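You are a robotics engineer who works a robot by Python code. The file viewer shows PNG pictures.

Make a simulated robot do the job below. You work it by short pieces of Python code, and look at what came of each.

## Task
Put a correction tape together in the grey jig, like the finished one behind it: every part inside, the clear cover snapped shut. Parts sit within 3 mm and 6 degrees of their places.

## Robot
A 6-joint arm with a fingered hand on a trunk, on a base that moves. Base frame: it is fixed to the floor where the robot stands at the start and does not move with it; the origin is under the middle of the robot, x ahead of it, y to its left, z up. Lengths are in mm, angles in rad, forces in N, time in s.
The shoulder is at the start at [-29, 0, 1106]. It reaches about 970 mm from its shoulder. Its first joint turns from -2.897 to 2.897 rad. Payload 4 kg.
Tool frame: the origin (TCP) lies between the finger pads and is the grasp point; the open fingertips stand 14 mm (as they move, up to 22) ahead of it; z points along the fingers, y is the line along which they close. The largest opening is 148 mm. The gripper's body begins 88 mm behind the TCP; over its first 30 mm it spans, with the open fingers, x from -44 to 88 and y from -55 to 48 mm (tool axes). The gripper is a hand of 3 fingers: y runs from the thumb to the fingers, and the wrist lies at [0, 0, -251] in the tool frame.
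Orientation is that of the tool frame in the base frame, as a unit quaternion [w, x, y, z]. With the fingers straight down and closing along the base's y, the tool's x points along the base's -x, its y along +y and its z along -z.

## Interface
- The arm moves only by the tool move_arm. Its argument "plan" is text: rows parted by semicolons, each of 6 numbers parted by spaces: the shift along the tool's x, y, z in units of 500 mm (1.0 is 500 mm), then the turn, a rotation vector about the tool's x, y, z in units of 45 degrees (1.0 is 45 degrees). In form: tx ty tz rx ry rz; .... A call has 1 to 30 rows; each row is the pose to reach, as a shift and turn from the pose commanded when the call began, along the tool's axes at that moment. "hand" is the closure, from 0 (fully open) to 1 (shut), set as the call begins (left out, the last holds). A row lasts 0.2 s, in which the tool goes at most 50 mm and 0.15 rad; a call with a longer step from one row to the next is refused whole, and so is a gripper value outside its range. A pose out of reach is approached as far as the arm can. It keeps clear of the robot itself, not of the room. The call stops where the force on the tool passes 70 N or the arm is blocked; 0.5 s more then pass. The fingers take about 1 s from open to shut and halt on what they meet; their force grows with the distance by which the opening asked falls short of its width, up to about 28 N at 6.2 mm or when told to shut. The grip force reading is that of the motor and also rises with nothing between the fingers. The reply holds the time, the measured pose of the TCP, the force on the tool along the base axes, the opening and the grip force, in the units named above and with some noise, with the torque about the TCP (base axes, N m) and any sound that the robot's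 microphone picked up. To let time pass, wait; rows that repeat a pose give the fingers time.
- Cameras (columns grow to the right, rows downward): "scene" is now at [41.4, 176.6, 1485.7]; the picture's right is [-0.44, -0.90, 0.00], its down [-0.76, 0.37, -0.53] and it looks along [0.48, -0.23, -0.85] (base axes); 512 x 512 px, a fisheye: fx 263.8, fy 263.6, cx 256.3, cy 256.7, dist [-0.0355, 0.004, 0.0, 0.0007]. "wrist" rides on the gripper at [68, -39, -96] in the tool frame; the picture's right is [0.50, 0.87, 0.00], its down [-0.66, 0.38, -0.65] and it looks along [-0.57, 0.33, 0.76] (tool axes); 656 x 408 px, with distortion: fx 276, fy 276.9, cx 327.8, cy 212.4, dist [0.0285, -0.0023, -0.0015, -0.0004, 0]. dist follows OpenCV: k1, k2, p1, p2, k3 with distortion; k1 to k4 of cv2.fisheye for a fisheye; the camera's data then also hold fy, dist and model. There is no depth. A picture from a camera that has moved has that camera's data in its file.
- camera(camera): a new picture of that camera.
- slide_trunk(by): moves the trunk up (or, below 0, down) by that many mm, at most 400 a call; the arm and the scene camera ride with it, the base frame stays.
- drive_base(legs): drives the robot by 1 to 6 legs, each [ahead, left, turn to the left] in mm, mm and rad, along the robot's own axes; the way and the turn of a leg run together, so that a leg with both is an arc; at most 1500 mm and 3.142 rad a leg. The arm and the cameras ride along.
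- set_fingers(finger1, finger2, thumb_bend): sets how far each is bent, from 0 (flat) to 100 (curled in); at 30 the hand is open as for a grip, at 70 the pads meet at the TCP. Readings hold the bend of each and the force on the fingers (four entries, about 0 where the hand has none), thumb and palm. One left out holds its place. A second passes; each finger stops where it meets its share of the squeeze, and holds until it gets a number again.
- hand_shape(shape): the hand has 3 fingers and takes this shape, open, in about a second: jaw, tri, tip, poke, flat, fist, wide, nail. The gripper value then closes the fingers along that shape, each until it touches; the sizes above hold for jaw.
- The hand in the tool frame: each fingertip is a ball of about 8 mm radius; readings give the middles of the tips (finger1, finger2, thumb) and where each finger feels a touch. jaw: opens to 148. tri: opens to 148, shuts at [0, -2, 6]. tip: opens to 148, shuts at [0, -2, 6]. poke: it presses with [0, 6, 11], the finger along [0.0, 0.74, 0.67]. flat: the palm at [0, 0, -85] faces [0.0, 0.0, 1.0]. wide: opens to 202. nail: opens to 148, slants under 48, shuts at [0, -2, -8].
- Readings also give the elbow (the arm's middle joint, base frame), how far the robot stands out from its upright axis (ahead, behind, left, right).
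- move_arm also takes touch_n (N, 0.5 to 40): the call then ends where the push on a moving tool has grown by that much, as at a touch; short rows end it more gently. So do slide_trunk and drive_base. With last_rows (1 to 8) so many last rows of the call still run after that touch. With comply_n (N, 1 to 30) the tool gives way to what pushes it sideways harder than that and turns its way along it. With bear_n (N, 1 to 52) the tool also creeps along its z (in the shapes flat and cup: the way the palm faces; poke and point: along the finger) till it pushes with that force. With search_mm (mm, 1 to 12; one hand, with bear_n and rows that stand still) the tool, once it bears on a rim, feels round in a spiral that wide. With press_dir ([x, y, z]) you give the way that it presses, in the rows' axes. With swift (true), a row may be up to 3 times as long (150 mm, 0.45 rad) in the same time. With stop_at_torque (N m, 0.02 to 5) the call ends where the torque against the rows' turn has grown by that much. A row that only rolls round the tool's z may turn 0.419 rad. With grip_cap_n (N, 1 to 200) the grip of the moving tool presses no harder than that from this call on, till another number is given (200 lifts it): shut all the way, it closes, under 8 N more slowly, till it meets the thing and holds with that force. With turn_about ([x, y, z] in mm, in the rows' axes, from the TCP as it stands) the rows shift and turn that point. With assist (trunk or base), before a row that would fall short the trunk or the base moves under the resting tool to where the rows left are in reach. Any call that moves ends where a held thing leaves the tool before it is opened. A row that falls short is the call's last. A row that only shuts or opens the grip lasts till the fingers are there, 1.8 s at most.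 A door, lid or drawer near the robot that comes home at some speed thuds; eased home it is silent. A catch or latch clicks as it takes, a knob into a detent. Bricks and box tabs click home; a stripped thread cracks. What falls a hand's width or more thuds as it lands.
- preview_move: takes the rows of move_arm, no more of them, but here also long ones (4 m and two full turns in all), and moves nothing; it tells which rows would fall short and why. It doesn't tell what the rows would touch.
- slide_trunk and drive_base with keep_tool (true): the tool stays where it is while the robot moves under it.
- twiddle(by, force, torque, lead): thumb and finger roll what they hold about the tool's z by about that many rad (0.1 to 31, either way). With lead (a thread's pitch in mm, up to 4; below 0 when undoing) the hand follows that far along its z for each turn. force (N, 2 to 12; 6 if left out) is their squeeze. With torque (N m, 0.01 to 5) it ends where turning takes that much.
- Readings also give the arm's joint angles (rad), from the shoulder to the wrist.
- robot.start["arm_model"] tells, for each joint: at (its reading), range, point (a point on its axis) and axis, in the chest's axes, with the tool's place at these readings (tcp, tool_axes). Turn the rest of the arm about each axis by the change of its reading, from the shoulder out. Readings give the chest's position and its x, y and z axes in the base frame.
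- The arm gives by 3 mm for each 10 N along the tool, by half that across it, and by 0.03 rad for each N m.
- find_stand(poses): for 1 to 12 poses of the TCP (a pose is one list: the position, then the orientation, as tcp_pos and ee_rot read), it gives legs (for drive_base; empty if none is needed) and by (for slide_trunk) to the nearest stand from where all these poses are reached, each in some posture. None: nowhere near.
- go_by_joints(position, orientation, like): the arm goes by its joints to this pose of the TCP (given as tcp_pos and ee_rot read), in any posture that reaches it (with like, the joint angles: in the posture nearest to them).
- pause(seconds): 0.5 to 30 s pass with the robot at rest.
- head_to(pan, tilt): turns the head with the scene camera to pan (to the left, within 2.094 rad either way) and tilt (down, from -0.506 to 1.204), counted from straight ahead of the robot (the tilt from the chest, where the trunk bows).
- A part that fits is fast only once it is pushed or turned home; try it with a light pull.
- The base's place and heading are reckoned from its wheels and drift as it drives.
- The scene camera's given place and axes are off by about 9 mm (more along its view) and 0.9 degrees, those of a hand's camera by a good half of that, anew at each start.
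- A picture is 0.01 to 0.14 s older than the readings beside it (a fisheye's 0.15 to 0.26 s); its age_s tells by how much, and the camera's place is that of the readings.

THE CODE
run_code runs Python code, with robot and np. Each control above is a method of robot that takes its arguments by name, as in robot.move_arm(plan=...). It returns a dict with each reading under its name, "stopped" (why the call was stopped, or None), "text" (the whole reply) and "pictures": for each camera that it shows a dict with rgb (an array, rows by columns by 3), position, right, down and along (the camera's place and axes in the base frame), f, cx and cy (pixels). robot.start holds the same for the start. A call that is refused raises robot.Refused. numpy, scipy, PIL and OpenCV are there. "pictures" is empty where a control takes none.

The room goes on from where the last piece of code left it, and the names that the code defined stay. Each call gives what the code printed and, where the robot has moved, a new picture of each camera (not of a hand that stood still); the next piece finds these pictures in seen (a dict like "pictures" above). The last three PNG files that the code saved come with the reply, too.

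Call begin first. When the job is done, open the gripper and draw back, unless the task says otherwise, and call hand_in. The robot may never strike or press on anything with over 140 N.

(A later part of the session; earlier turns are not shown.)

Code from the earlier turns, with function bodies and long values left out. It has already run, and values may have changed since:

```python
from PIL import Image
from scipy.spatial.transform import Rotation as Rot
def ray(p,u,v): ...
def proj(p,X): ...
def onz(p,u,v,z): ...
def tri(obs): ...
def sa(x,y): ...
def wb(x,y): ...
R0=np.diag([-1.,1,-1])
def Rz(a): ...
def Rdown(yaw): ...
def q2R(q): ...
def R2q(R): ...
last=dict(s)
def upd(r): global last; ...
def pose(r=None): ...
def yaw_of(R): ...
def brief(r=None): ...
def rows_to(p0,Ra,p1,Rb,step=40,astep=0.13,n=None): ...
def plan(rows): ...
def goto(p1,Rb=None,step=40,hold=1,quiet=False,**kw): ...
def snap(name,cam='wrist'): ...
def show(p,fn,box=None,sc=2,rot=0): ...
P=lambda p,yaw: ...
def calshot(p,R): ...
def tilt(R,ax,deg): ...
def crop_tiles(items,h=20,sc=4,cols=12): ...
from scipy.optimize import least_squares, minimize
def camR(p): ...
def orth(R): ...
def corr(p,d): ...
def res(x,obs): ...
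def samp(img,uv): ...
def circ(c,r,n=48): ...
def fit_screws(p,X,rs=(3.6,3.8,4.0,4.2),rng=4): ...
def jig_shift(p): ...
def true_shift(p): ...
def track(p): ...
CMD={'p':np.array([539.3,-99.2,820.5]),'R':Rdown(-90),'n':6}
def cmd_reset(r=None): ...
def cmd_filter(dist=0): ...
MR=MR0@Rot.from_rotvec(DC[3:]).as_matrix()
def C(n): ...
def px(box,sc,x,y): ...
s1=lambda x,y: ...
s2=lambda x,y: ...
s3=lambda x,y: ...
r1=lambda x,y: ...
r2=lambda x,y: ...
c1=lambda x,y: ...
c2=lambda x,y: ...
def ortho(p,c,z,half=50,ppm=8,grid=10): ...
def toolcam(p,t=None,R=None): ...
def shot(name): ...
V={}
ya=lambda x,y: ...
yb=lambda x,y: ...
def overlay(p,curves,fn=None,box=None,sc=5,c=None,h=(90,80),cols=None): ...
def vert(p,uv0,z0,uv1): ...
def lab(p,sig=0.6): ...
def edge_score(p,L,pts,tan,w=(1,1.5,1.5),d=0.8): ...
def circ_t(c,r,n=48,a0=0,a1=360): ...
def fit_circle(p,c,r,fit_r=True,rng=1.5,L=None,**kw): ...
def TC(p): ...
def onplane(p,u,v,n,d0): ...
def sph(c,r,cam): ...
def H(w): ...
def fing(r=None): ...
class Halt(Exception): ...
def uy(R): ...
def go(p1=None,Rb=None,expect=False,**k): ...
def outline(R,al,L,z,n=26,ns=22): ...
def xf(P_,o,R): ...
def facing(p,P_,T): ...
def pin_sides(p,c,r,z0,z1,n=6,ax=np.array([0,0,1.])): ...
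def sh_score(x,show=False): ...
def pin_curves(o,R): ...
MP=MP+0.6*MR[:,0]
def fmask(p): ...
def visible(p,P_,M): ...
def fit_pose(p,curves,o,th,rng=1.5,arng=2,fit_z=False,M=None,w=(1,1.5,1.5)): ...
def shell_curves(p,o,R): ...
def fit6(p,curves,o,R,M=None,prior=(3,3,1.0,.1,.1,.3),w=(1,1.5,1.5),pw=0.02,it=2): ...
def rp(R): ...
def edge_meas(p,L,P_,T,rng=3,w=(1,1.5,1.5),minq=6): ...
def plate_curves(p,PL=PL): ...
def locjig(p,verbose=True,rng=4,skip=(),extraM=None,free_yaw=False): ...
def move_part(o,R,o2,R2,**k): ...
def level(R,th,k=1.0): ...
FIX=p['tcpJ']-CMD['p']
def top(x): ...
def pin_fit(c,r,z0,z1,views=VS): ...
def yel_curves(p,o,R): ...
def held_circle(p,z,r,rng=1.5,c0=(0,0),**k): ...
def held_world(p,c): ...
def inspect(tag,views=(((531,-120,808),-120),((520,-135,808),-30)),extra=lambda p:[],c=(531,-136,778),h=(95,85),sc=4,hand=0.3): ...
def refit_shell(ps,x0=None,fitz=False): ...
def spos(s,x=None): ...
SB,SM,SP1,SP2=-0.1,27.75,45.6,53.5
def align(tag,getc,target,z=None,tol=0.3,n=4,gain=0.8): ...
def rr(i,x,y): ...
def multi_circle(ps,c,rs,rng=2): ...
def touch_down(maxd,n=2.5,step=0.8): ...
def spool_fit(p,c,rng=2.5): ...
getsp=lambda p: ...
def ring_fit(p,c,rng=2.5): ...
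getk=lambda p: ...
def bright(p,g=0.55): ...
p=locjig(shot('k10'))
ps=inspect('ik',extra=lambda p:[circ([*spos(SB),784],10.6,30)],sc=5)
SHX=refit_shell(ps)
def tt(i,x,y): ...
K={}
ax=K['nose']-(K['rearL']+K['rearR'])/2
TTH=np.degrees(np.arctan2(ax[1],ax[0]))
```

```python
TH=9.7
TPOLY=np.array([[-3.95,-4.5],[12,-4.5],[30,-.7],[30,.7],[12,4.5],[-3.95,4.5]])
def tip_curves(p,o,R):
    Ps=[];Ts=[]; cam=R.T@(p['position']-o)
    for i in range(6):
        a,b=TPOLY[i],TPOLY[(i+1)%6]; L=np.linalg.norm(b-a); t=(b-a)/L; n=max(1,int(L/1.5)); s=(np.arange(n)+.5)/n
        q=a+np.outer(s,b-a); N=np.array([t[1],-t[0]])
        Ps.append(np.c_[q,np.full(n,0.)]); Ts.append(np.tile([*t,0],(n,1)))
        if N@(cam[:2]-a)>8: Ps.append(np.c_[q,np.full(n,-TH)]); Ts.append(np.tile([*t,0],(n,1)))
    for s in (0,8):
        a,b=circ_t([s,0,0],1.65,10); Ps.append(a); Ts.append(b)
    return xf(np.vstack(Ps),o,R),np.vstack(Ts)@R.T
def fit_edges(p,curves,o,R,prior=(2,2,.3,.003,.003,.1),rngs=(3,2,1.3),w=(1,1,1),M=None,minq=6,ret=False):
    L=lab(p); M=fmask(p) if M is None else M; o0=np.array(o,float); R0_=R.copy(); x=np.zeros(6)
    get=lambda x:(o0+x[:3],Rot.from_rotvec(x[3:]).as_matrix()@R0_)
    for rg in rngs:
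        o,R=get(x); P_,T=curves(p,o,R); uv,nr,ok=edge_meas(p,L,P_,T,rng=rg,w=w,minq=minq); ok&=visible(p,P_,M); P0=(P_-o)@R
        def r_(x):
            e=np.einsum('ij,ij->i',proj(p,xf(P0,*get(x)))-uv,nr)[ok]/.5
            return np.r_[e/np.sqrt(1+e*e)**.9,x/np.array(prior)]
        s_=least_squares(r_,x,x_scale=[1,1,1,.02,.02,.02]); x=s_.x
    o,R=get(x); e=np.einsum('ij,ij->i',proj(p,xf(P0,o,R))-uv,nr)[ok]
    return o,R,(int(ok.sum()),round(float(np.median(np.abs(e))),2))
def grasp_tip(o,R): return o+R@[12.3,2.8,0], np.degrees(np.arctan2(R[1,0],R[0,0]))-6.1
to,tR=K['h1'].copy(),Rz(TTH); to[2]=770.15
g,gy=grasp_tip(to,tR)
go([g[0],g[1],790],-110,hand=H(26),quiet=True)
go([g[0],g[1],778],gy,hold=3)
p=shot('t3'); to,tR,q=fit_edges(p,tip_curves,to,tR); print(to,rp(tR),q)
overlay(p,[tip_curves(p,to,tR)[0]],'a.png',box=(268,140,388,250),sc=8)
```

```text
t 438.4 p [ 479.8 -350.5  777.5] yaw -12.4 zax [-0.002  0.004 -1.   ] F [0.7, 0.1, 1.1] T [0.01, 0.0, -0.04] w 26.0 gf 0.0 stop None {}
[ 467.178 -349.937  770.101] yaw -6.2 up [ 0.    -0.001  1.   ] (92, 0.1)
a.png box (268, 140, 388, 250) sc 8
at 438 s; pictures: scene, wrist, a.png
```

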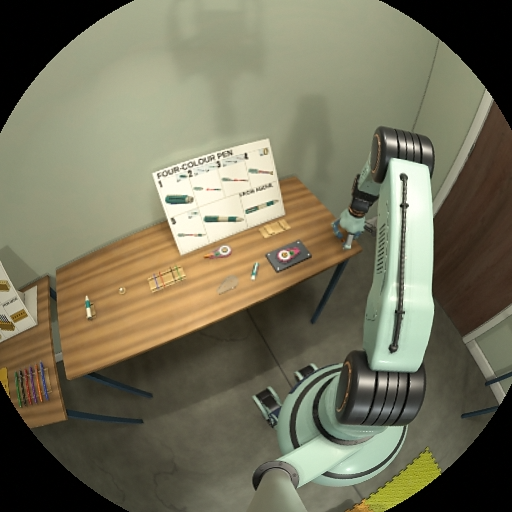

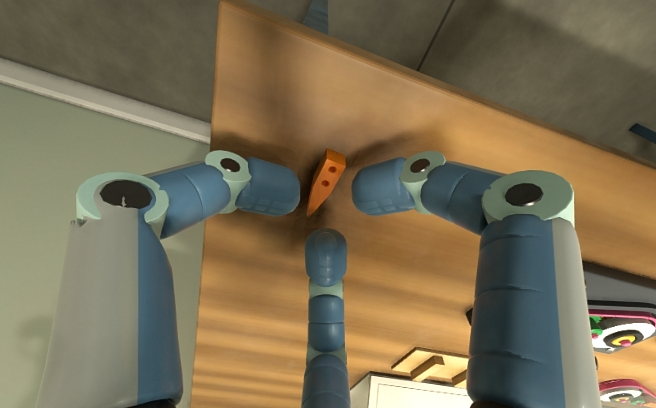

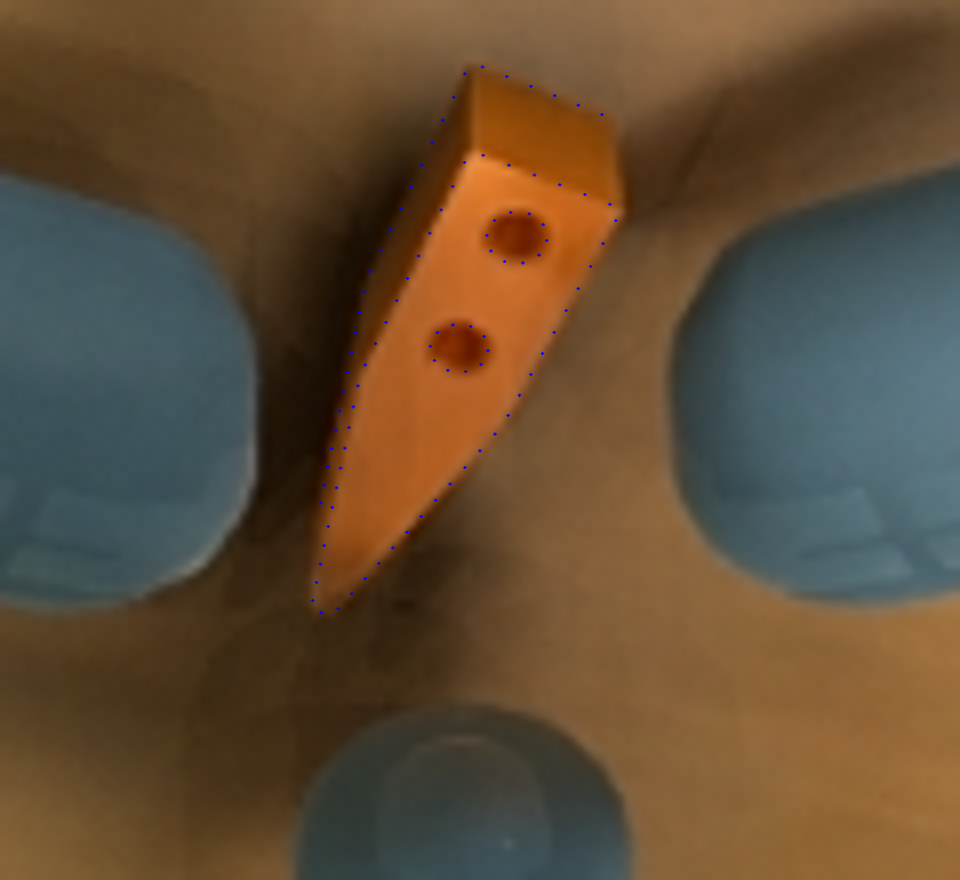

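```python
def to_tool(p,o,R):
    Rt=camR(p)@MR.T; t=p['position']-Rt@MP; return Rt.T@(o-t),Rt.T@R
def from_tool(p,o,R):
    Rt=camR(p)@MR.T; t=p['position']-Rt@MP; return t+Rt@o,Rt@R
def trp(R): return rp(R0@R)
g,gy=grasp_tip(to,tR)
go([g[0],g[1],764],gy,step=3,touch_n=3,hold=0)
touch_down(6,n=3,step=.6)
p=shot('t4'); oo,RR,q=fit_edges(p,tip_curves,to,tR,prior=(2,2,.02,.003,.003,.1)); print(oo,rp(RR),q,to_tool(p,oo,RR)[0])
go(d=[0,0,1.3],filt=False,hold=2); 
p=shot('t5'); oo,RR,q=fit_edges(p,tip_curves,oo,RR,prior=(.02,.02,2,.003,.003,.1)); print(oo,rp(RR),q); ho,hR=to_tool(p,oo,RR); print(ho,trp(hR))
go(hand=1.0,grip_cap_n=5,hold=9,filt=False); fing()
pa=shot('t6')
go(d=[0,0,3],step=1.5,filt=False); fing()
pb=shot('t7')
upd(robot.pause(seconds=5)); fing()
pc=shot('t8')
ims=[]
for q_ in (pa,pb,pc):
    ho,hR,q=fit_edges(TC(q_),tip_curves,ho,hR,prior=(2,2,.2,.05,.05,.1),rngs=(4,3,2,1.3)); print(ho,trp(hR),q)
    ims.append(overlay(TC(q_),[tip_curves(TC(q_),ho,hR)[0]],box=(278,160,378,255),sc=6))
Image.fromarray(np.hstack(ims)).save('a.png')
```

```text
t 439.8 p [ 478.9 -347.2  764.1] yaw -12.5 zax [ 0.     0.002 -1.   ] F [-0.2, -0.2, -0.2] T [0.02, -0.01, 0.02] w 26.0 gf 0.1 stop None {}
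t 442.0 p [ 479.9 -347.9  759.4] yaw -12.5 zax [ 0.     0.002 -1.   ] F [-0.2, 0.0, 2.5] T [0.02, -0.02, 0.02] w 26.5 gf 0.1 stop None {}
  tips [[18.5, 10.0, -8.0], [-18.3, 10.9, -7.9], [-0.2, -20.6, -9.2]] ff [1.0, 0.8, 0.0, 0.1, 1.0, 0.0] touch [[16.0, 8.4, -0.2], [-16.8, 7.9, 0.2], [0.2, -21.8, -1.2]] w 26.5 gf 0.1
[ 466.647 -351.159  770.1  ] yaw -6.4 up [ 0.001 -0.001  1.   ] (83, 0.16) [ 11.841  -5.67  -11.637]
t 442.9 p [ 479.8 -348.   759.7] yaw -12.5 zax [ 0.     0.002 -1.   ] F [-1.2, -0.6, 3.3] T [-0.02, 0.01, 0.02] w 26.1 gf 0.0 stop None {}
[ 466.648 -351.158  770.872] yaw -6.3 up [ 0.001 -0.001  1.   ] (82, 0.2)
[ 11.827  -5.614 -11.49 ] yaw 6.1 up [ 0.002 -0.     1.   ]
t 445.2 p [ 479.8 -347.9  759. ] yaw -12.5 zax [ 0.     0.002 -1.   ] F [-0.4, -1.2, 1.2] T [0.01, 0.01, 0.01] w 11.8 gf 4.4 stop None {}
  tips [[9.7, 6.7, -8.8], [-9.1, 6.2, -9.6], [0.3, -14.5, -9.5]] ff [3.2, 2.4, 0.0, 0.1, 6.7, 0.0] touch [[7.5, -0.2, -6.0], [-8.3, 0.3, -7.3], [0.9, -9.1, -6.7]] w 11.8 gf 4.4
t 445.9 p [ 478.1 -348.1  761. ] yaw -12.5 zax [ 0.     0.002 -1.   ] F [0.4, -0.1, 0.7] T [0.0, -0.02, -0.03] w 11.4 gf 4.5 stop None {}
  tips [[10.5, 5.3, -8.1], [-9.1, 6.2, -9.6], [-0.2, -13.3, -7.7]] ff [3.2, 2.5, 0.1, 0.0, 5.5, 0.1] touch [[9.1, -0.1, -4.8], [-8.9, -0.2, -6.3], [1.0, -8.2, -6.7]] w 11.4 gf 4.5
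  tips [[10.5, 5.3, -8.1], [-9.1, 6.2, -9.6], [0.0, -13.7, -8.9]] ff [3.0, 2.4, 0.0, 0.0, 5.4, 0.0] touch [[10.0, 0.1, -8.1], [-9.0, -0.1, -8.8], [1.7, -8.2, -8.8]] w 12.1 gf 5.2
[ 11.729  -4.346 -11.47 ] yaw 4.5 up [-0.006  0.033  0.999] (58, 0.14)
[ 12.098  -4.902 -11.439] yaw 5.6 up [-0.008  0.032  0.999] (57, 0.14)
[ 11.932  -4.809 -11.426] yaw 5.3 up [-0.012  0.025  1.   ] (54, 0.2)
at 451 s; pictures: scene, wrist, a.png
```

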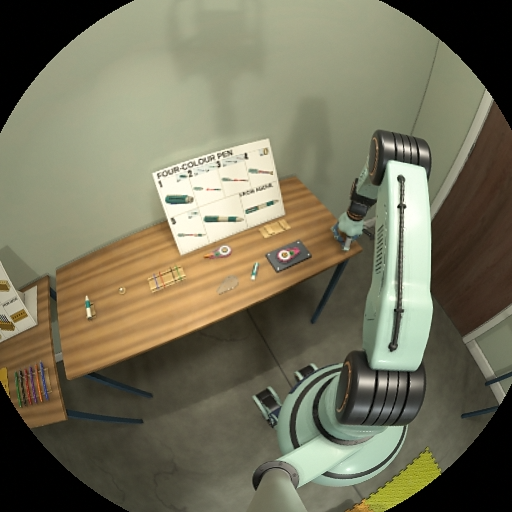

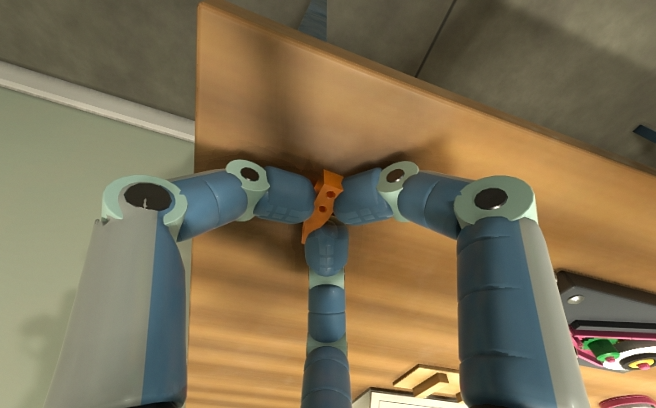

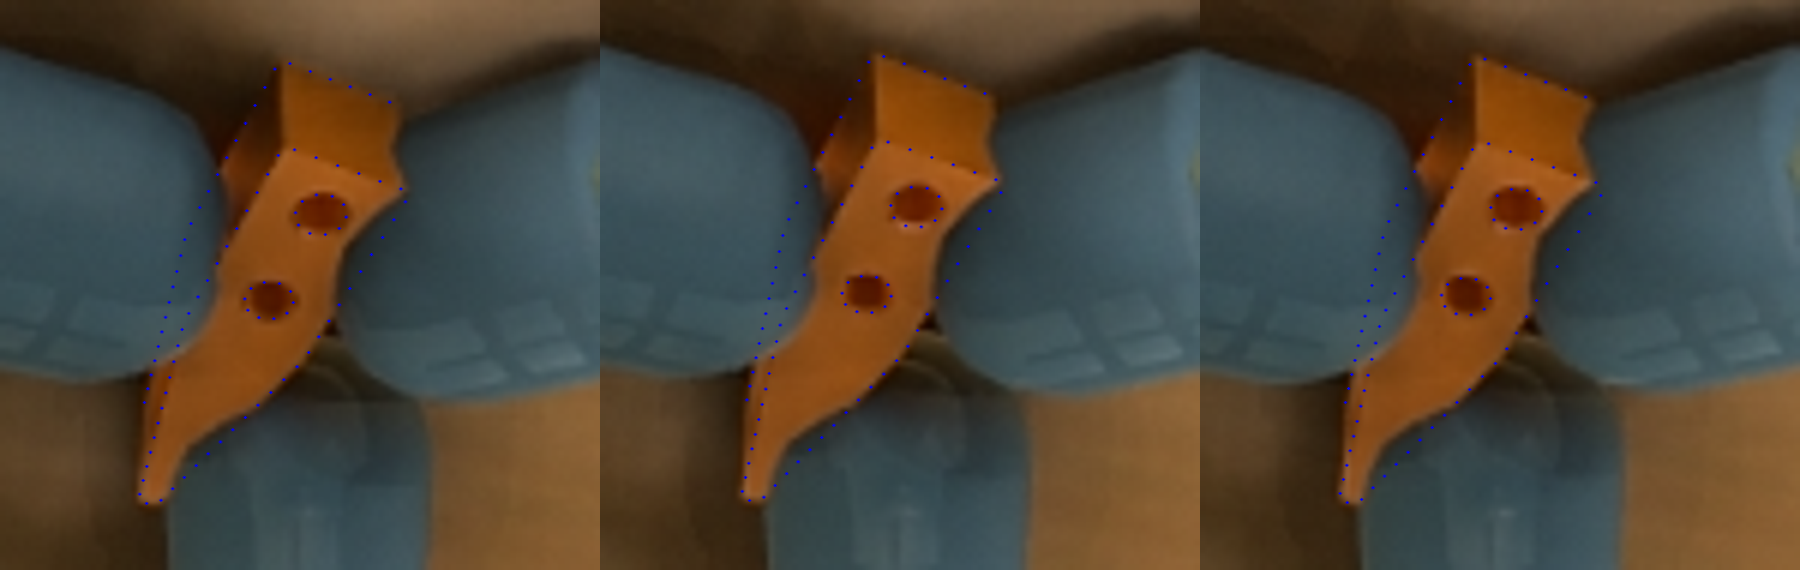

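```python
go(d=[0,0,-2],step=1,filt=False); fing()
go(hand=H(21),hold=5,filt=False); fing()
go(d=[0,0,6],step=2,filt=False,hold=2)
zz=[]
for k in range(4):
    go(d=[0,0,0.8*(-1)**k],filt=False,quiet=True); zz.append(np.array(last['tcp_pos'])-CMD['p'])
print(np.mean(zz,0)); CMD['p']=CMD['p']+np.mean(zz,0); CMD['n']=5; print(CMD['p'])
p=shot('t9'); oo,RR,q=fit_edges(p,tip_curves,[466.9,-350.5,770.1],tR,prior=(2,2,.02,.003,.003,.1),rngs=(4,3,2,1.3)); print(oo,rp(RR),q,to_tool(p,oo,RR)[0])
# free-height fit: the apparent size gives the depth
o2,R2,q=fit_edges(p,tip_curves,oo,RR,prior=(3,3,3,.003,.003,.1)); print(o2,rp(R2),q,to_tool(p,o2,R2)[0])
overlay(p,[tip_curves(p,oo,RR)[0]],'a.png',box=(268,150,388,255),sc=8)
```

```text
t 451.8 p [ 480.2 -347.7  759.6] yaw -12.5 zax [-0.002  0.004 -1.   ] F [-0.3, 0.0, -0.9] T [0.0, -0.01, 0.03] w 12.1 gf 4.9 stop None {}
  tips [[10.5, 5.3, -8.1], [-9.1, 6.2, -9.6], [0.0, -13.7, -8.9]] ff [3.0, 2.5, 0.1, 0.1, 5.4, 0.1] touch [[10.4, -0.9, -9.0], [-9.3, 0.2, -8.8], [1.3, -8.0, -9.0]] w 12.1 gf 4.9
t 453.8 p [ 480.2 -347.7  759.8] yaw -12.5 zax [ 0.     0.002 -1.   ] F [0.3, -0.4, 0.6] T [0.01, -0.02, -0.01] w 21.1 gf 0.0 stop None {}
  tips [[15.8, 8.9, -8.8], [-15.6, 8.8, -7.9], [-0.2, -18.2, -8.6]] ff [0.2, 0.0, 0.0, 0.0, 0.1, 0.0] touch None w 21.1 gf 0.0
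t 454.9 p [ 480.5 -348.7  766.4] yaw -12.5 zax [-0.002  0.004 -1.   ] F [-0.3, 0.1, -1.2] T [0.01, -0.01, 0.01] w 21.0 gf 0.1 stop None {}
[ 0.765  0.069 -0.009]
[ 480.4 -348.3  766.3]
[ 467.62  -351.442  770.1  ] yaw -6.2 up [ 0.    -0.001  1.   ] (77, 0.11) [11.868 -5.534 -3.729]
[ 467.369 -351.526  770.505] yaw -6.2 up [ 0.    -0.001  1.   ] (78, 0.11) [12.095 -5.669 -4.134]
a.png box (268, 150, 388, 255) sc 8
at 457 s; pictures: scene, wrist, a.png
```

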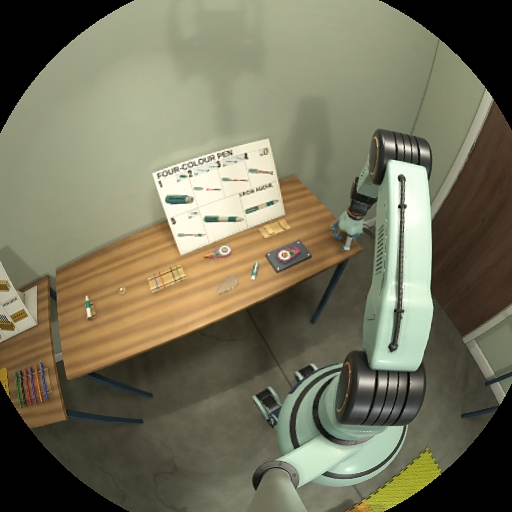

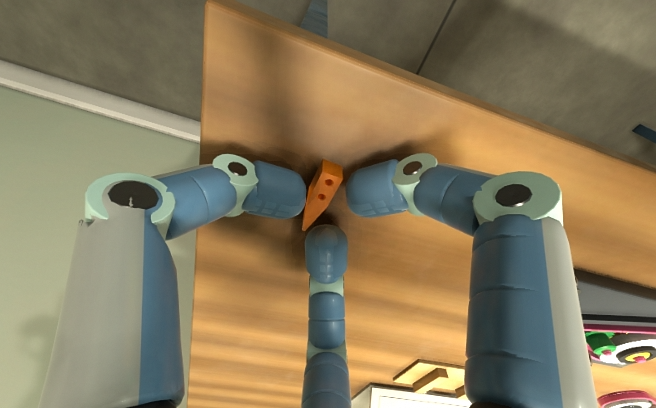

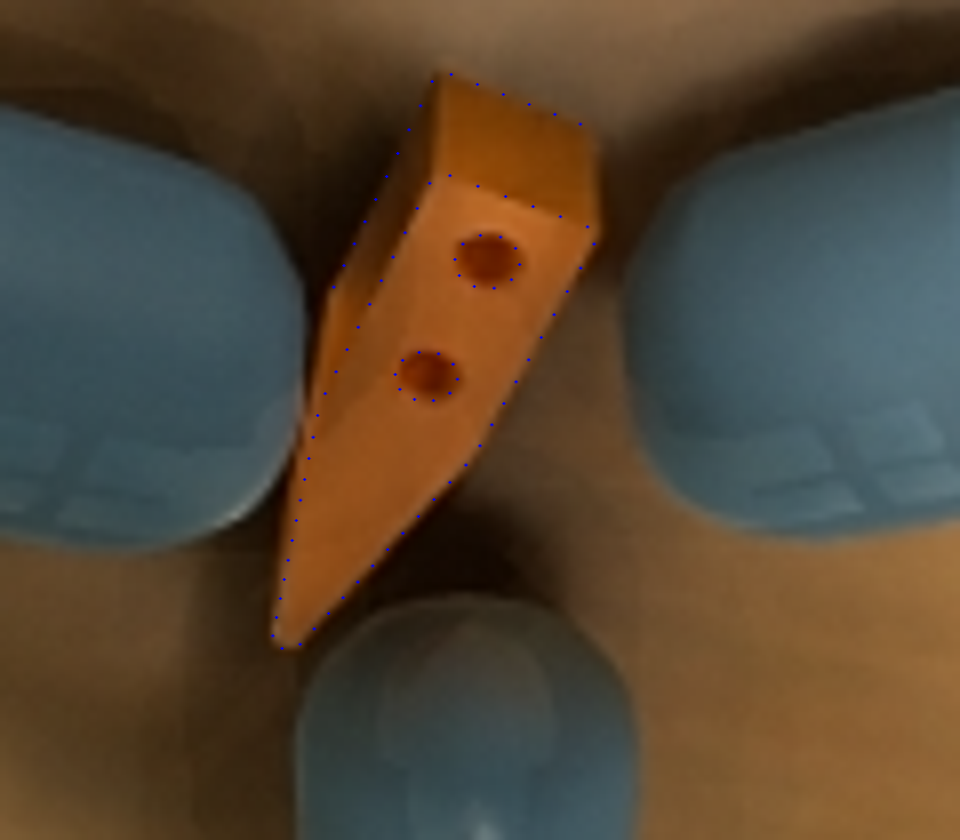

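```python
go(d=[-0.15,-0.7,-4.4],step=1.5,filt=False,hold=2)
p=shot('t10'); ho,hR=to_tool(p,oo,RR); ho,hR,q=fit_edges(TC(p),tip_curves,[12,-4.9,-8.3],hR,prior=(3,3,1,.003,.003,.1),rngs=(4,3,2,1.3)); print(ho,trp(hR),q)
go(hand=1.0,grip_cap_n=5,hold=9,filt=False); fing()
pa=shot('t11')
go(d=[0,0,3],step=1.5,filt=False); fing()
pb=shot('t12')
upd(robot.pause(seconds=7)); fing()
pc=shot('t13')
ims=[]
for q_ in (pa,pb,pc):
    ho,hR,q=fit_edges(TC(q_),tip_curves,ho,hR,prior=(2,2,.2,.05,.05,.1),rngs=(4,3,2,1.3)); print(ho,trp(hR),q)
    ims.append(overlay(TC(q_),[tip_curves(TC(q_),ho,hR)[0]],box=(278,160,378,255),sc=6))
Image.fromarray(np.hstack(ims)).save('a.png')
```

```text
t 458.0 p [ 479.4 -348.3  762.4] yaw -12.5 zax [ 0.     0.002 -1.   ] F [0.1, -1.3, 0.0] T [-0.03, -0.03, 0.01] w 21.0 gf 0.2 stop None {}
[11.774 -4.55  -8.211] yaw 6.1 up [-0.     0.001  1.   ] (78, 0.1)
t 460.8 p [ 479.4 -348.2  762. ] yaw -12.5 zax [ 0.     0.002 -1.   ] F [0.4, 0.5, 0.1] T [0.01, 0.01, 0.01] w 9.9 gf 5.3 stop None {}
  tips [[8.9, 6.6, -9.0], [-10.2, 7.9, -9.0], [-0.2, -14.2, -7.4]] ff [4.1, 2.7, 0.0, 0.0, 6.6, 0.0] touch [[8.3, -0.4, -4.0], [-7.9, -0.1, -5.1], [1.0, -7.5, -6.8]] w 9.9 gf 5.3
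t 461.5 p [ 478.2 -349.1  764.4] yaw -12.5 zax [ 0.     0.002 -1.   ] F [0.2, -0.9, -1.0] T [-0.01, 0.02, 0.01] w 9.9 gf 5.0 stop None {}
  tips [[8.9, 6.6, -9.0], [-9.8, 5.9, -8.9], [-0.2, -14.2, -7.4]] ff [4.1, 2.5, 0.0, 0.0, 6.6, 0.0] touch [[8.4, 0.9, -4.0], [-7.8, -0.7, -4.6], [0.9, -8.0, -6.4]] w 9.9 gf 5.0
  tips [[9.4, 6.0, -7.9], [-10.2, 5.8, -7.7], [-0.2, -14.2, -7.4]] ff [4.0, 3.0, 0.0, 0.1, 7.0, 0.0] touch [[9.3, -0.1, -5.9], [-7.8, -0.5, -3.8], [2.1, -7.8, -6.7]] w 9.1 gf 4.8
[11.328 -4.252 -8.234] yaw 4.2 up [0.002 0.049 0.999] (54, 0.2)
[11.278 -4.237 -8.277] yaw 3.9 up [0.02  0.058 0.998] (49, 0.28)
[11.581 -4.32  -8.294] yaw 3.7 up [0.034 0.071 0.997] (47, 0.21)
at 469 s; pictures: scene, wrist, a.png
```

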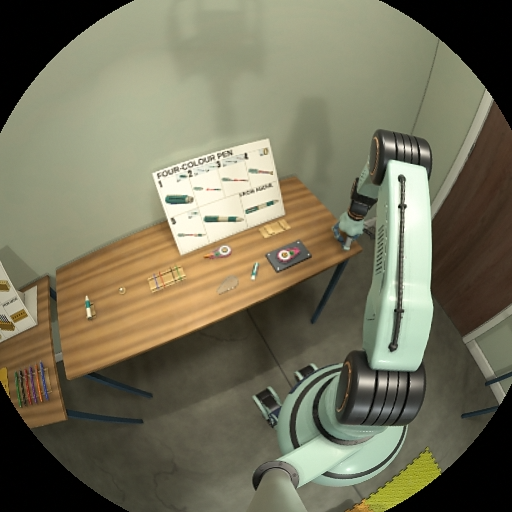

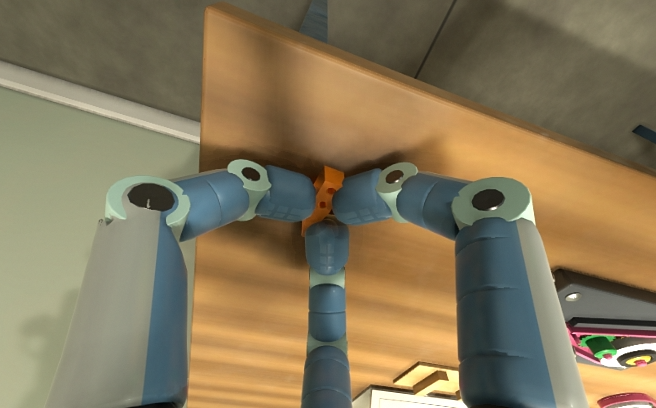

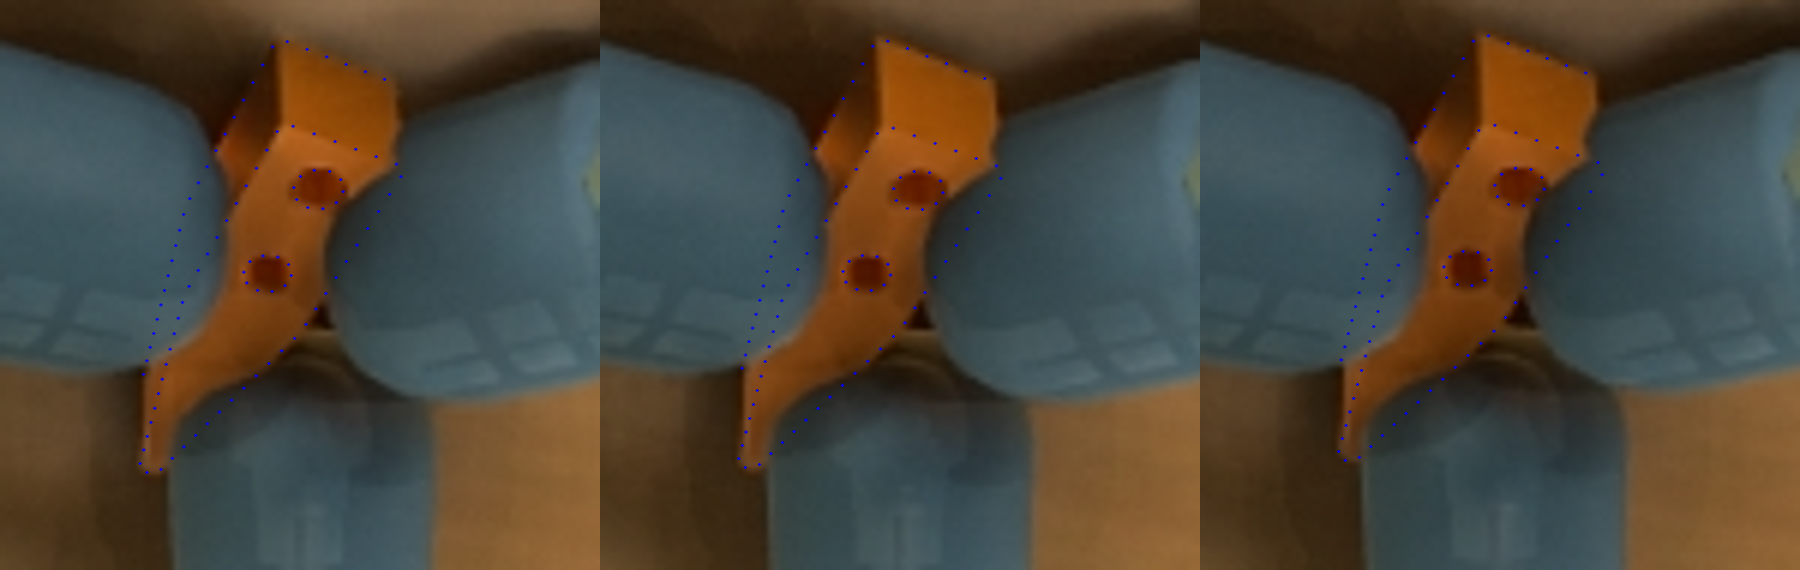

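```python
def tip_target(zb): return np.r_[spos(SP1),zb+TH],Rz(SHX[2])
def hand_for(o2,R2,ho,hR): Rt=R2@hR.T; return o2-Rt@ho,Rt
o2,R2=tip_target(786); t_,Rt_=hand_for(o2,R2,ho,hR); print(t_,yaw_of(Rt_),Rt_[:,2])
go([495,-290,776],-45,n=6,hold=0,quiet=True)
go([515,-235,789],-75,n=6,hold=0,quiet=True)
go(t_,yaw_of(Rt_),n=6); fing()
p=locjig(shot('t14'))
ho,hR,q=fit_edges(TC(p),tip_curves,ho,hR,prior=(2,2,.3,.05,.05,.1),rngs=(4,3,2,1.3)); print(ho,trp(hR),q)
wo,wR=from_tool(p,ho,hR); print(wo,rp(wR),tip_target(786)[0])
pins_=[circ([*spos(s),z],1.2,10) for s in(SP1,SP2) for z in(774,780)]
overlay(p,[tip_curves(p,wo,wR)[0],top(SHX)[0]]+pins_,'a.png',box=(258,120,398,255),sc=7)
```

```text
[ 533.663 -176.681  788.134] -95.39780675784111 [ 0.068 -0.041 -0.997]
t 473.2 p [ 533.5 -175.1  788.5] yaw -95.1 zax [ 0.006 -0.    -1.   ] F [1.1, -0.2, 0.4] T [-0.02, 0.04, 0.0] w 9.1 gf 4.1 stop None {}
  tips [[9.4, 6.0, -7.9], [-10.2, 5.8, -7.7], [-0.2, -14.2, -7.4]] ff [4.1, 2.9, 0.1, 0.1, 7.0, 0.0] touch [[9.2, 0.3, -6.0], [-7.9, 0.1, -4.1], [1.9, -7.6, -5.9]] w 9.1 gf 4.1
  jig fix [-0.18  0.18 -0.1 ] [-0.     0.     0.002] tcpJ [ 533.52 -176.1   788.37] [] 17 0.10
[11.616 -4.366 -8.278] yaw 4.5 up [0.039 0.073 0.997] (57, 0.09)
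[ 530.21  -164.128  796.64 ] yaw -90.7 up [ 0.067 -0.045  0.997] [ 529.913 -164.423  795.7  ]
a.png box (258, 120, 398, 255) sc 7
at 473 s; pictures: scene, wrist, a.png
```

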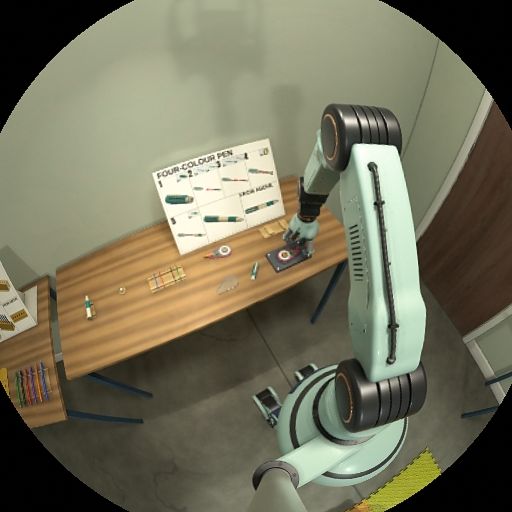

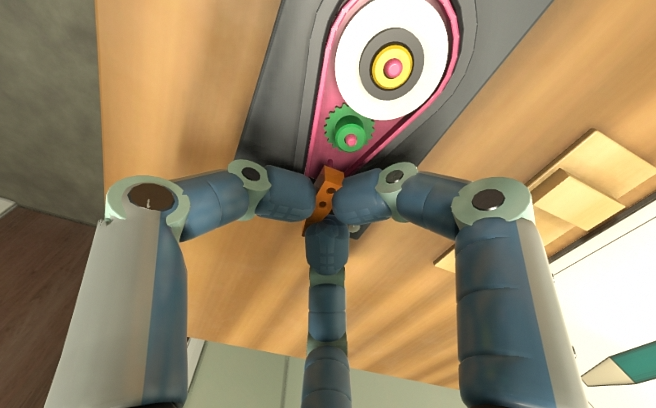

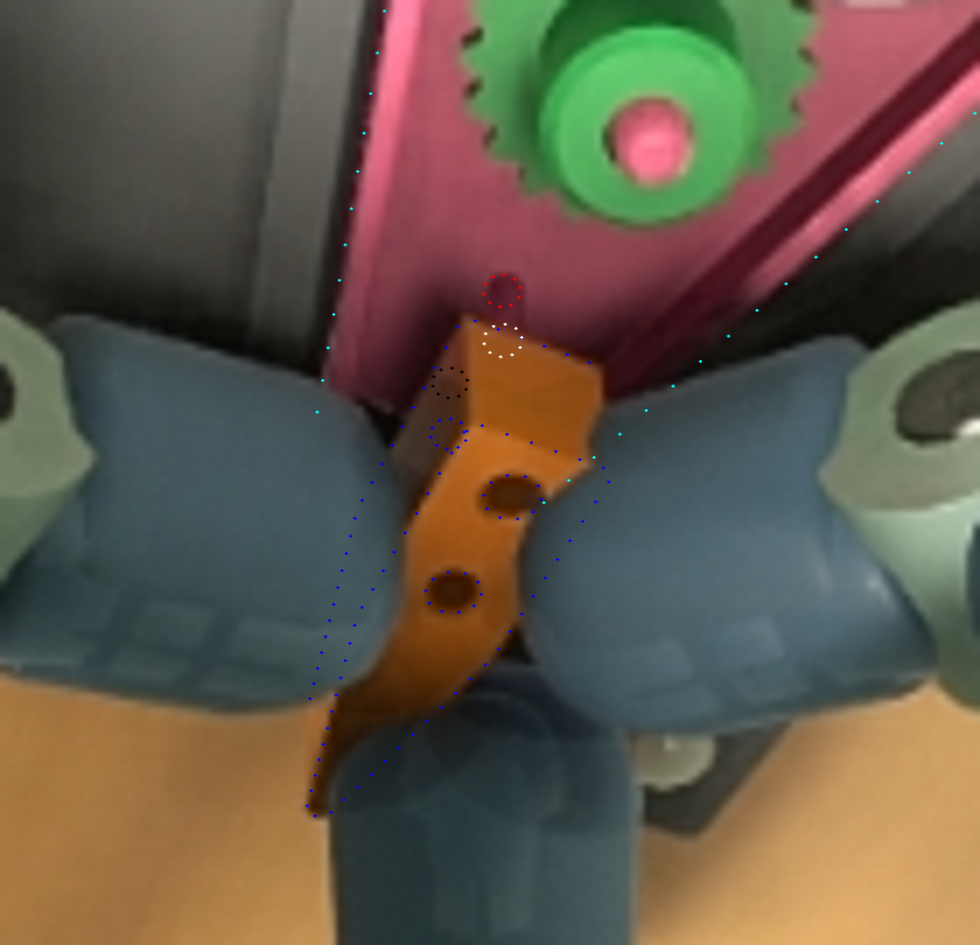

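```python
def tip_meas(tag):
    global ho,hR
    p=locjig(shot(tag),verbose=False); x=refit_shell([p])
    ho,hR,q=fit_edges(TC(p),tip_curves,ho,hR,prior=(2,2,.1,.03,.03,.1),rngs=(3,2,1.3))
    wo,wR=from_tool(p,ho,hR); b1=wo+wR@[0,0,-TH]; b2=wo+wR@[8,0,-TH]
    print('  held',np.round(ho,2),trp(hR),q,'| world',rp(wR),'bottom z',round(b1[2],2),round(b2[2],2),'err',np.round(spos(SP1,x)-b1[:2],2),np.round(spos(SP2,x)-b2[:2],2),'fix',np.round(p['dx'][:3],2))
    return p,x,wo,wR
def tip_move(p,x,wo,wR,zb,gain=1,**k):
    global FIX
    FIX=p['tcpJ']-CMD['p']
    o2=np.r_[spos(SP1,x),zb+TH]; R2=Rz(x[2]); 
    D=Rot.from_rotvec(gain*Rot.from_matrix(R2@wR.T).as_rotvec()).as_matrix(); c=wo+wR@[4,0,-TH]; c2=o2+R2@[4,0,-TH]; c2[:2]=c[:2]+gain*(c2-c)[:2]
    return go(c2+D@(p['tcpJ']-c)-FIX,D@CMD['R'],filt=False,**k)
x=refit_shell([p])
tip_move(p,x,wo,wR,783.5,n=3)
p,x,wo,wR=tip_meas('t15')
pins_=[circ([*spos(s,x),z],1.2,10) for s in(SP1,SP2) for z in(774,780)]
overlay(p,[tip_curves(p,wo,wR)[0],top(x)[0]]+pins_,'a.png',box=(258,120,398,255),sc=7)
```

```text
shell [ 531.21 -118.36  -91.52  779.55] 0.32 55
t 474.0 p [ 532.8 -177.3  786.3] yaw -96.1 zax [ 0.068 -0.043 -0.997] F [0.2, -0.3, -0.3] T [0.02, -0.01, -0.02] w 9.1 gf 4.9 stop None {}
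  shell [ 531.17 -118.97  -91.64  779.55] 0.38 52
  held [11.6  -4.37 -8.27] yaw 4.5 up [0.043 0.069 0.997] (56, 0.1) | world yaw -91.6 up [-0.003 -0.004  1.   ] bottom z 783.71 783.67 err [ 0.13 -0.23] [ 0.13 -0.13] fix [-0.22 -0.09  0.23]
a.png box (258, 120, 398, 255) sc 7
at 474 s; pictures: scene, wrist, a.png
```

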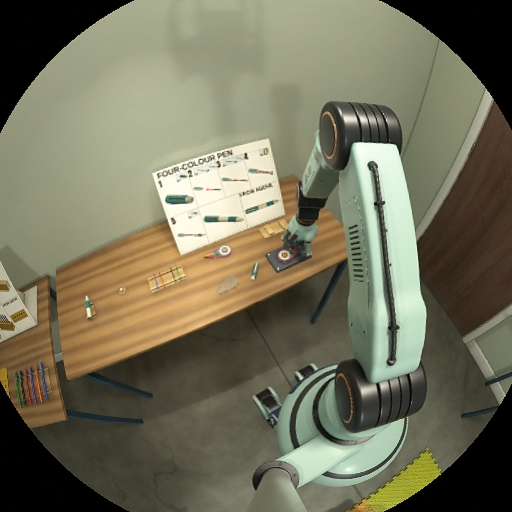

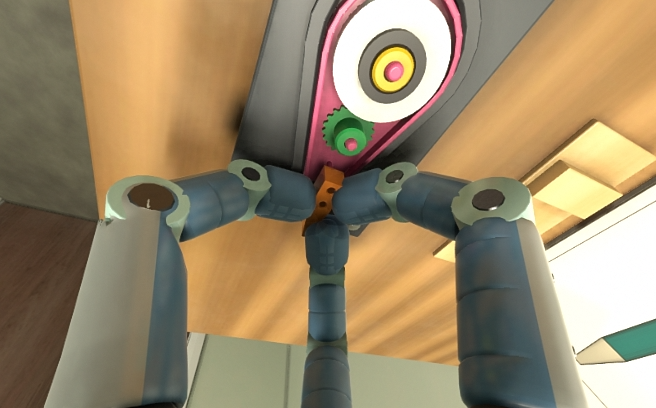

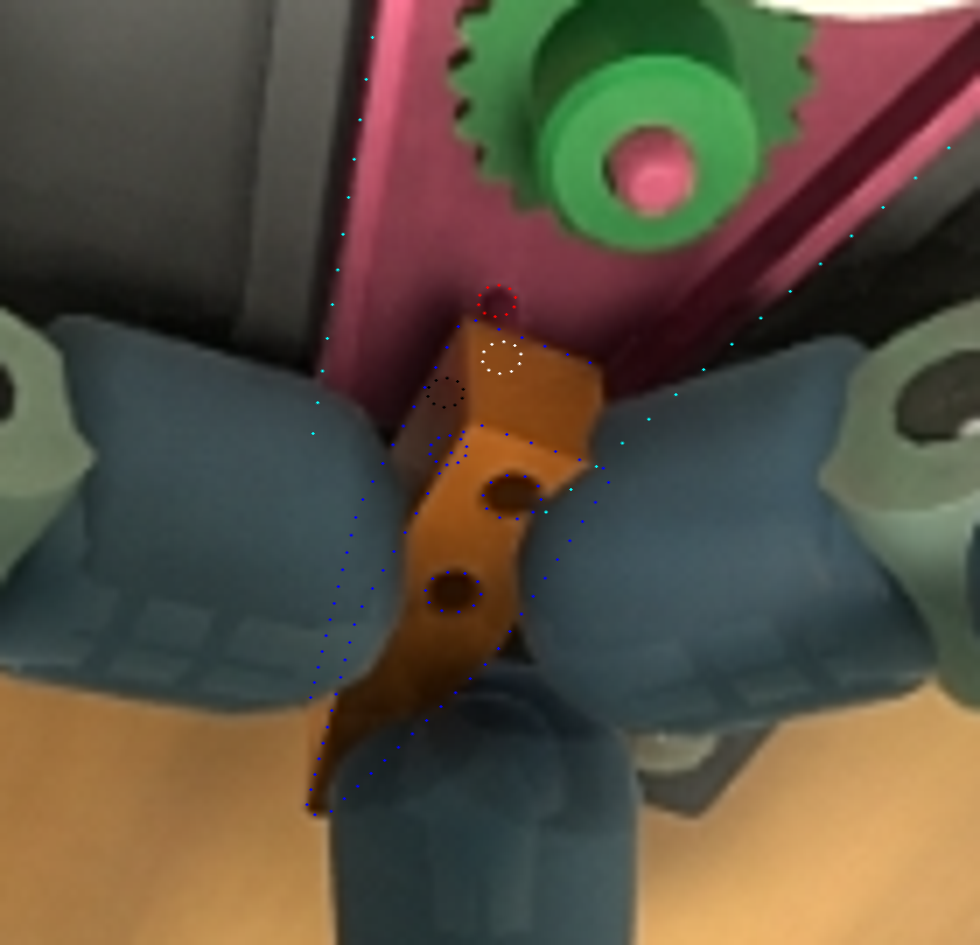

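```python
go(d=[0.1,-0.1,-1.5],step=1,filt=False,touch_n=2.5,quiet=True)
p,x,wo,wR=tip_meas('t16')
e=0.25*(spos(SP1,x)-(wo+wR@[0,0,-TH])[:2]+spos(SP2,x)-(wo+wR@[8,0,-TH])[:2])
go(d=[*e,-0.6],filt=False,quiet=True,hold=0)
touch_down(7,n=3,step=.5)
p,x,wo,wR=tip_meas('t17')
overlay(p,[tip_curves(p,wo,wR)[0],top(x)[0]],'a.png',box=(258,120,398,255),sc=7)
```

```text
shell [ 531.13 -118.77  -91.42  779.55] 0.33 50
  held [11.59 -4.37 -8.26] yaw 4.4 up [0.043 0.067 0.997] (55, 0.11) | world yaw -91.6 up [-0.005 -0.004  1.   ] bottom z 781.62 781.59 err [ 0.06 -0.11] [ 0.09 -0.01] fix [-0.15 -0.3  -0.01]
t 478.1 p [ 532.2 -176.5  781. ] yaw -96.1 zax [ 0.068 -0.043 -0.997] F [-0.6, -0.1, 0.9] T [0.04, 0.01, 0.02] w 7.5 gf 4.6 stop stopped in row 11: the force on the tool changed by as much as was asked; the commanded pose now lies on the row's line, as far along as the tool got {}
  >> ["stopped in row 11: the force on the tool changed by as much as was asked; the commanded pose now lies on the row's line, as far along as the tool got"]
  tips [[6.8, 7.4, -8.9], [-8.1, 6.4, -10.1], [0.0, -12.8, -8.0]] ff [2.9, 2.1, 0.1, 0.0, 5.7, 0.0] touch [[4.1, 1.3, -1.3], [-5.4, -0.1, -3.4], [3.8, -8.5, -0.9]] w 7.5 gf 4.6
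  shell [ 531.23 -117.52  -91.02  779.55] 0.38 49
  held [12.55 -4.66 -8.25] yaw 3.1 up [0.05  0.04  0.998] (23, 0.27) | world yaw -93.0 up [-0.032 -0.009  0.999] bottom z 777.98 777.89 err [0.92 0.2 ] [1.19 0.29] fix [-0.29 -0.28 -0.25]
a.png box (258, 120, 398, 255) sc 7
at 478 s; pictures: scene, wrist, a.png
```

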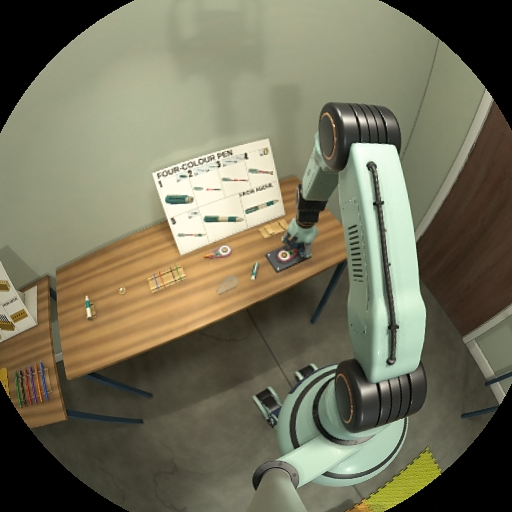

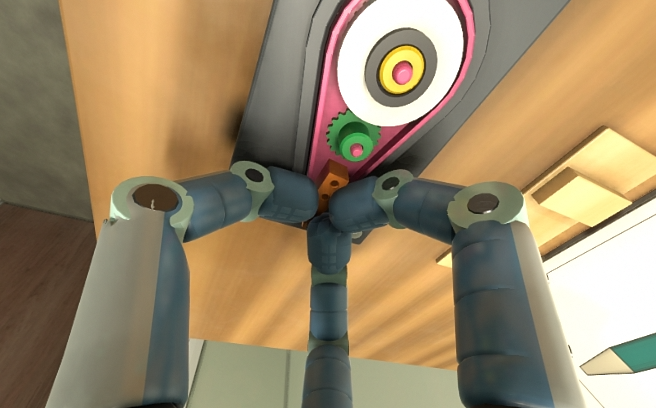

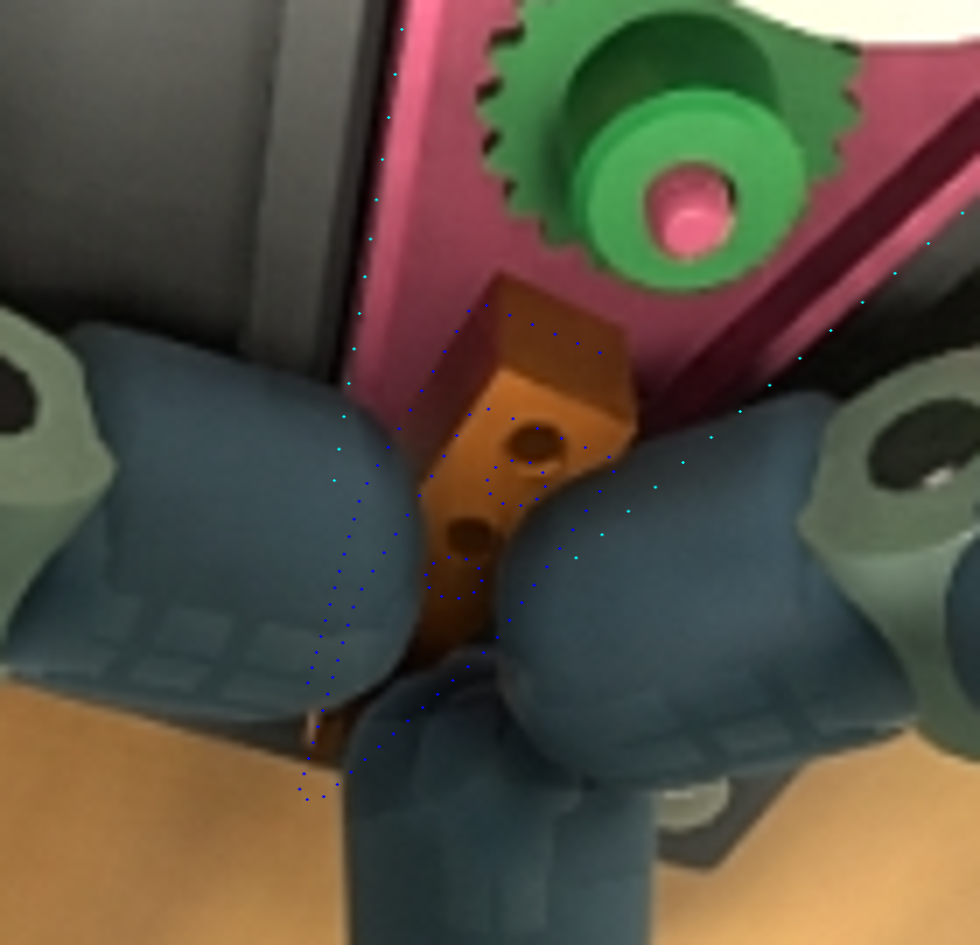

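```python
for zb in (774,775.5,777):
    o_,R_,q=fit_edges(p,tip_curves,np.r_[spos(SP1,x),zb+TH],Rz(x[2]),prior=(.5,.5,2,.05,.05,.05),rngs=(3,2,1.3)); print(zb,o_,rp(R_),q,spos(SP1,x))
    if zb==774: keep=(o_,R_)
overlay(p,[tip_curves(p,*keep)[0],top(x)[0]],'a.png',box=(258,120,398,255),sc=7)
```

```text
774 [ 530.535 -163.135  784.139] yaw -94.4 up [-0.028 -0.003  1.   ] (52, 0.12) [ 530.421 -163.114]
775.5 [ 530.469 -163.014  784.324] yaw -94.4 up [-0.029 -0.     1.   ] (52, 0.11) [ 530.421 -163.114]
777 [ 529.43  -163.614  786.979] yaw -93.2 up [-0.03  -0.008  1.   ] (23, 0.15) [ 530.421 -163.114]
a.png box (258, 120, 398, 255) sc 7
at 478 s; pictures: a.png
```

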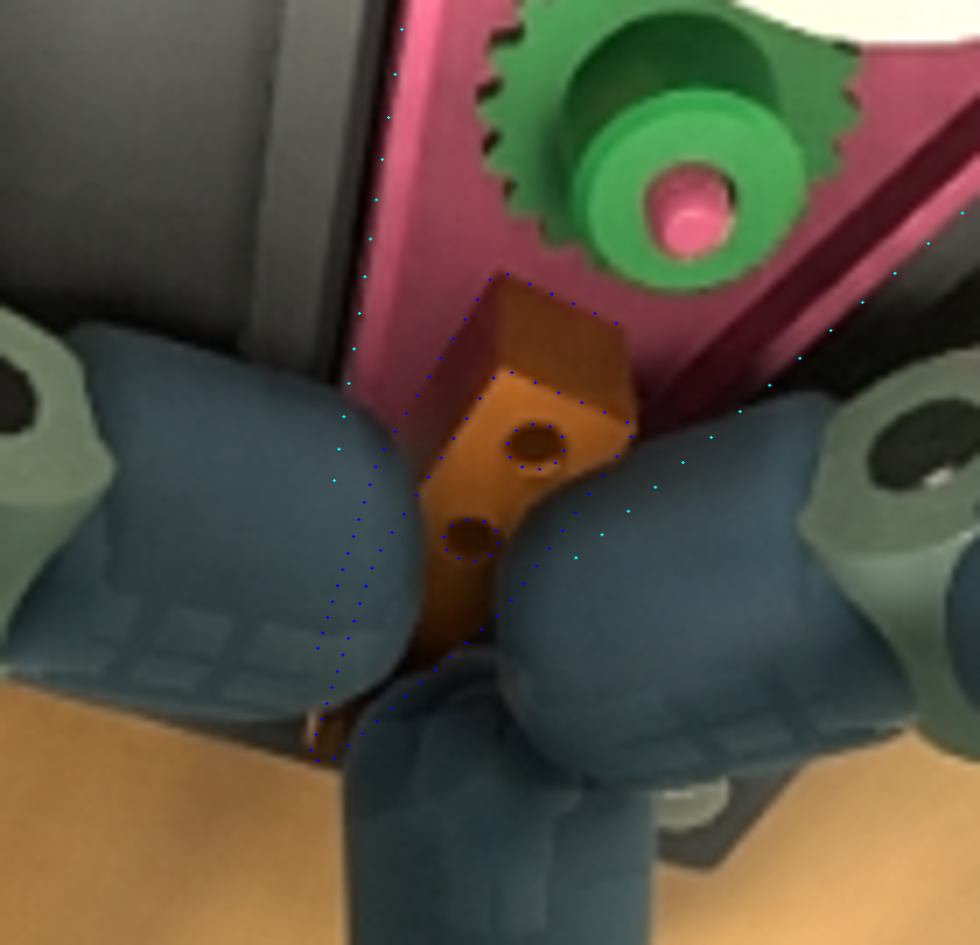

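```python
go(hand=H(20),hold=5,filt=False); fing()
go(d=[0,0,25],step=5,quiet=True)
V3=(((531,-135,808),-120),((520,-150,808),-30),((531,-165,808),-215),((531,-165,808),-270))
ps=inspect('it',views=V3,c=(531,-147,778),h=(100,85),sc=4)
SHX=refit_shell(ps)
for p in ps:
    o_,R_,q=fit_edges(p,tip_curves,np.r_[spos(SP1),783.9],Rz(SHX[2]),prior=(.5,.5,2,.03,.03,.1),rngs=(3,2,1.3)); print(o_,rp(R_),q,spos(SP1))
```

```text
t 480.2 p [ 532.5 -176.4  780.7] yaw -96.1 zax [ 0.068 -0.043 -0.997] F [-0.5, -0.6, 0.2] T [0.01, -0.01, 0.0] w 19.7 gf 0.0 stop None {}
  tips [[15.1, 9.4, -8.1], [-16.2, 9.9, -8.2], [0.5, -18.2, -7.6]] ff [0.0, 0.1, 0.0, 0.0, 0.0, 0.1] touch None w 19.7 gf 0.0
  jig fix [0.22 0.36 0.04] [-0.  0. -0.] tcpJ [ 530.7  -134.19  806.98] [(0, [-0.1, -0.2]), (1, [0.7, -0.2]), (2, [0.0, -0.2]), (3, [0.0, 0.2])] 43 0.15
  jig fix [ 0.04 -0.48 -0.3 ] [-0.001  0.    -0.   ] tcpJ [ 519.5  -150.76  807.06] [(0, [-0.0, -0.2]), (2, [0.0, -0.0]), (3, [0.3, 0.0])] 40 0.15
  jig fix [0.45 0.05 0.48] [0.001 0.    0.002] tcpJ [ 531.6 -165.   807.7] [(1, [0.5, 0.2]), (2, [-0.1, -0.1]), (3, [-0.1, -0.0])] 36 0.18
  jig fix [0.93 0.05 0.27] [0.001 0.    0.001] tcpJ [ 531.91 -164.71  807.74] [(0, [-0.7, 0.0]), (1, [-0.7, 0.4]), (2, [-0.2, -0.1]), (3, [0.2, -0.4])] 41 0.11
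  shell [ 531.11 -117.47  -91.05  779.55] 0.31 254
[ 530.353 -162.829  784.206] yaw -93.2 up [-0.003  0.006  1.   ] (76, 0.18) [ 530.271 -163.064]
[ 530.26  -162.533  784.54 ] yaw -92.8 up [ 0.009 -0.007  1.   ] (90, 0.2) [ 530.271 -163.064]
[ 530.378 -162.628  784.063] yaw -92.7 up [-0.003  0.011  1.   ] (89, 0.19) [ 530.271 -163.064]
[ 530.671 -162.788  784.508] yaw -93.4 up [ 0.003 -0.003  1.   ] (94, 0.1) [ 530.271 -163.064]
at 496 s; pictures: scene, wrist, a.png
```

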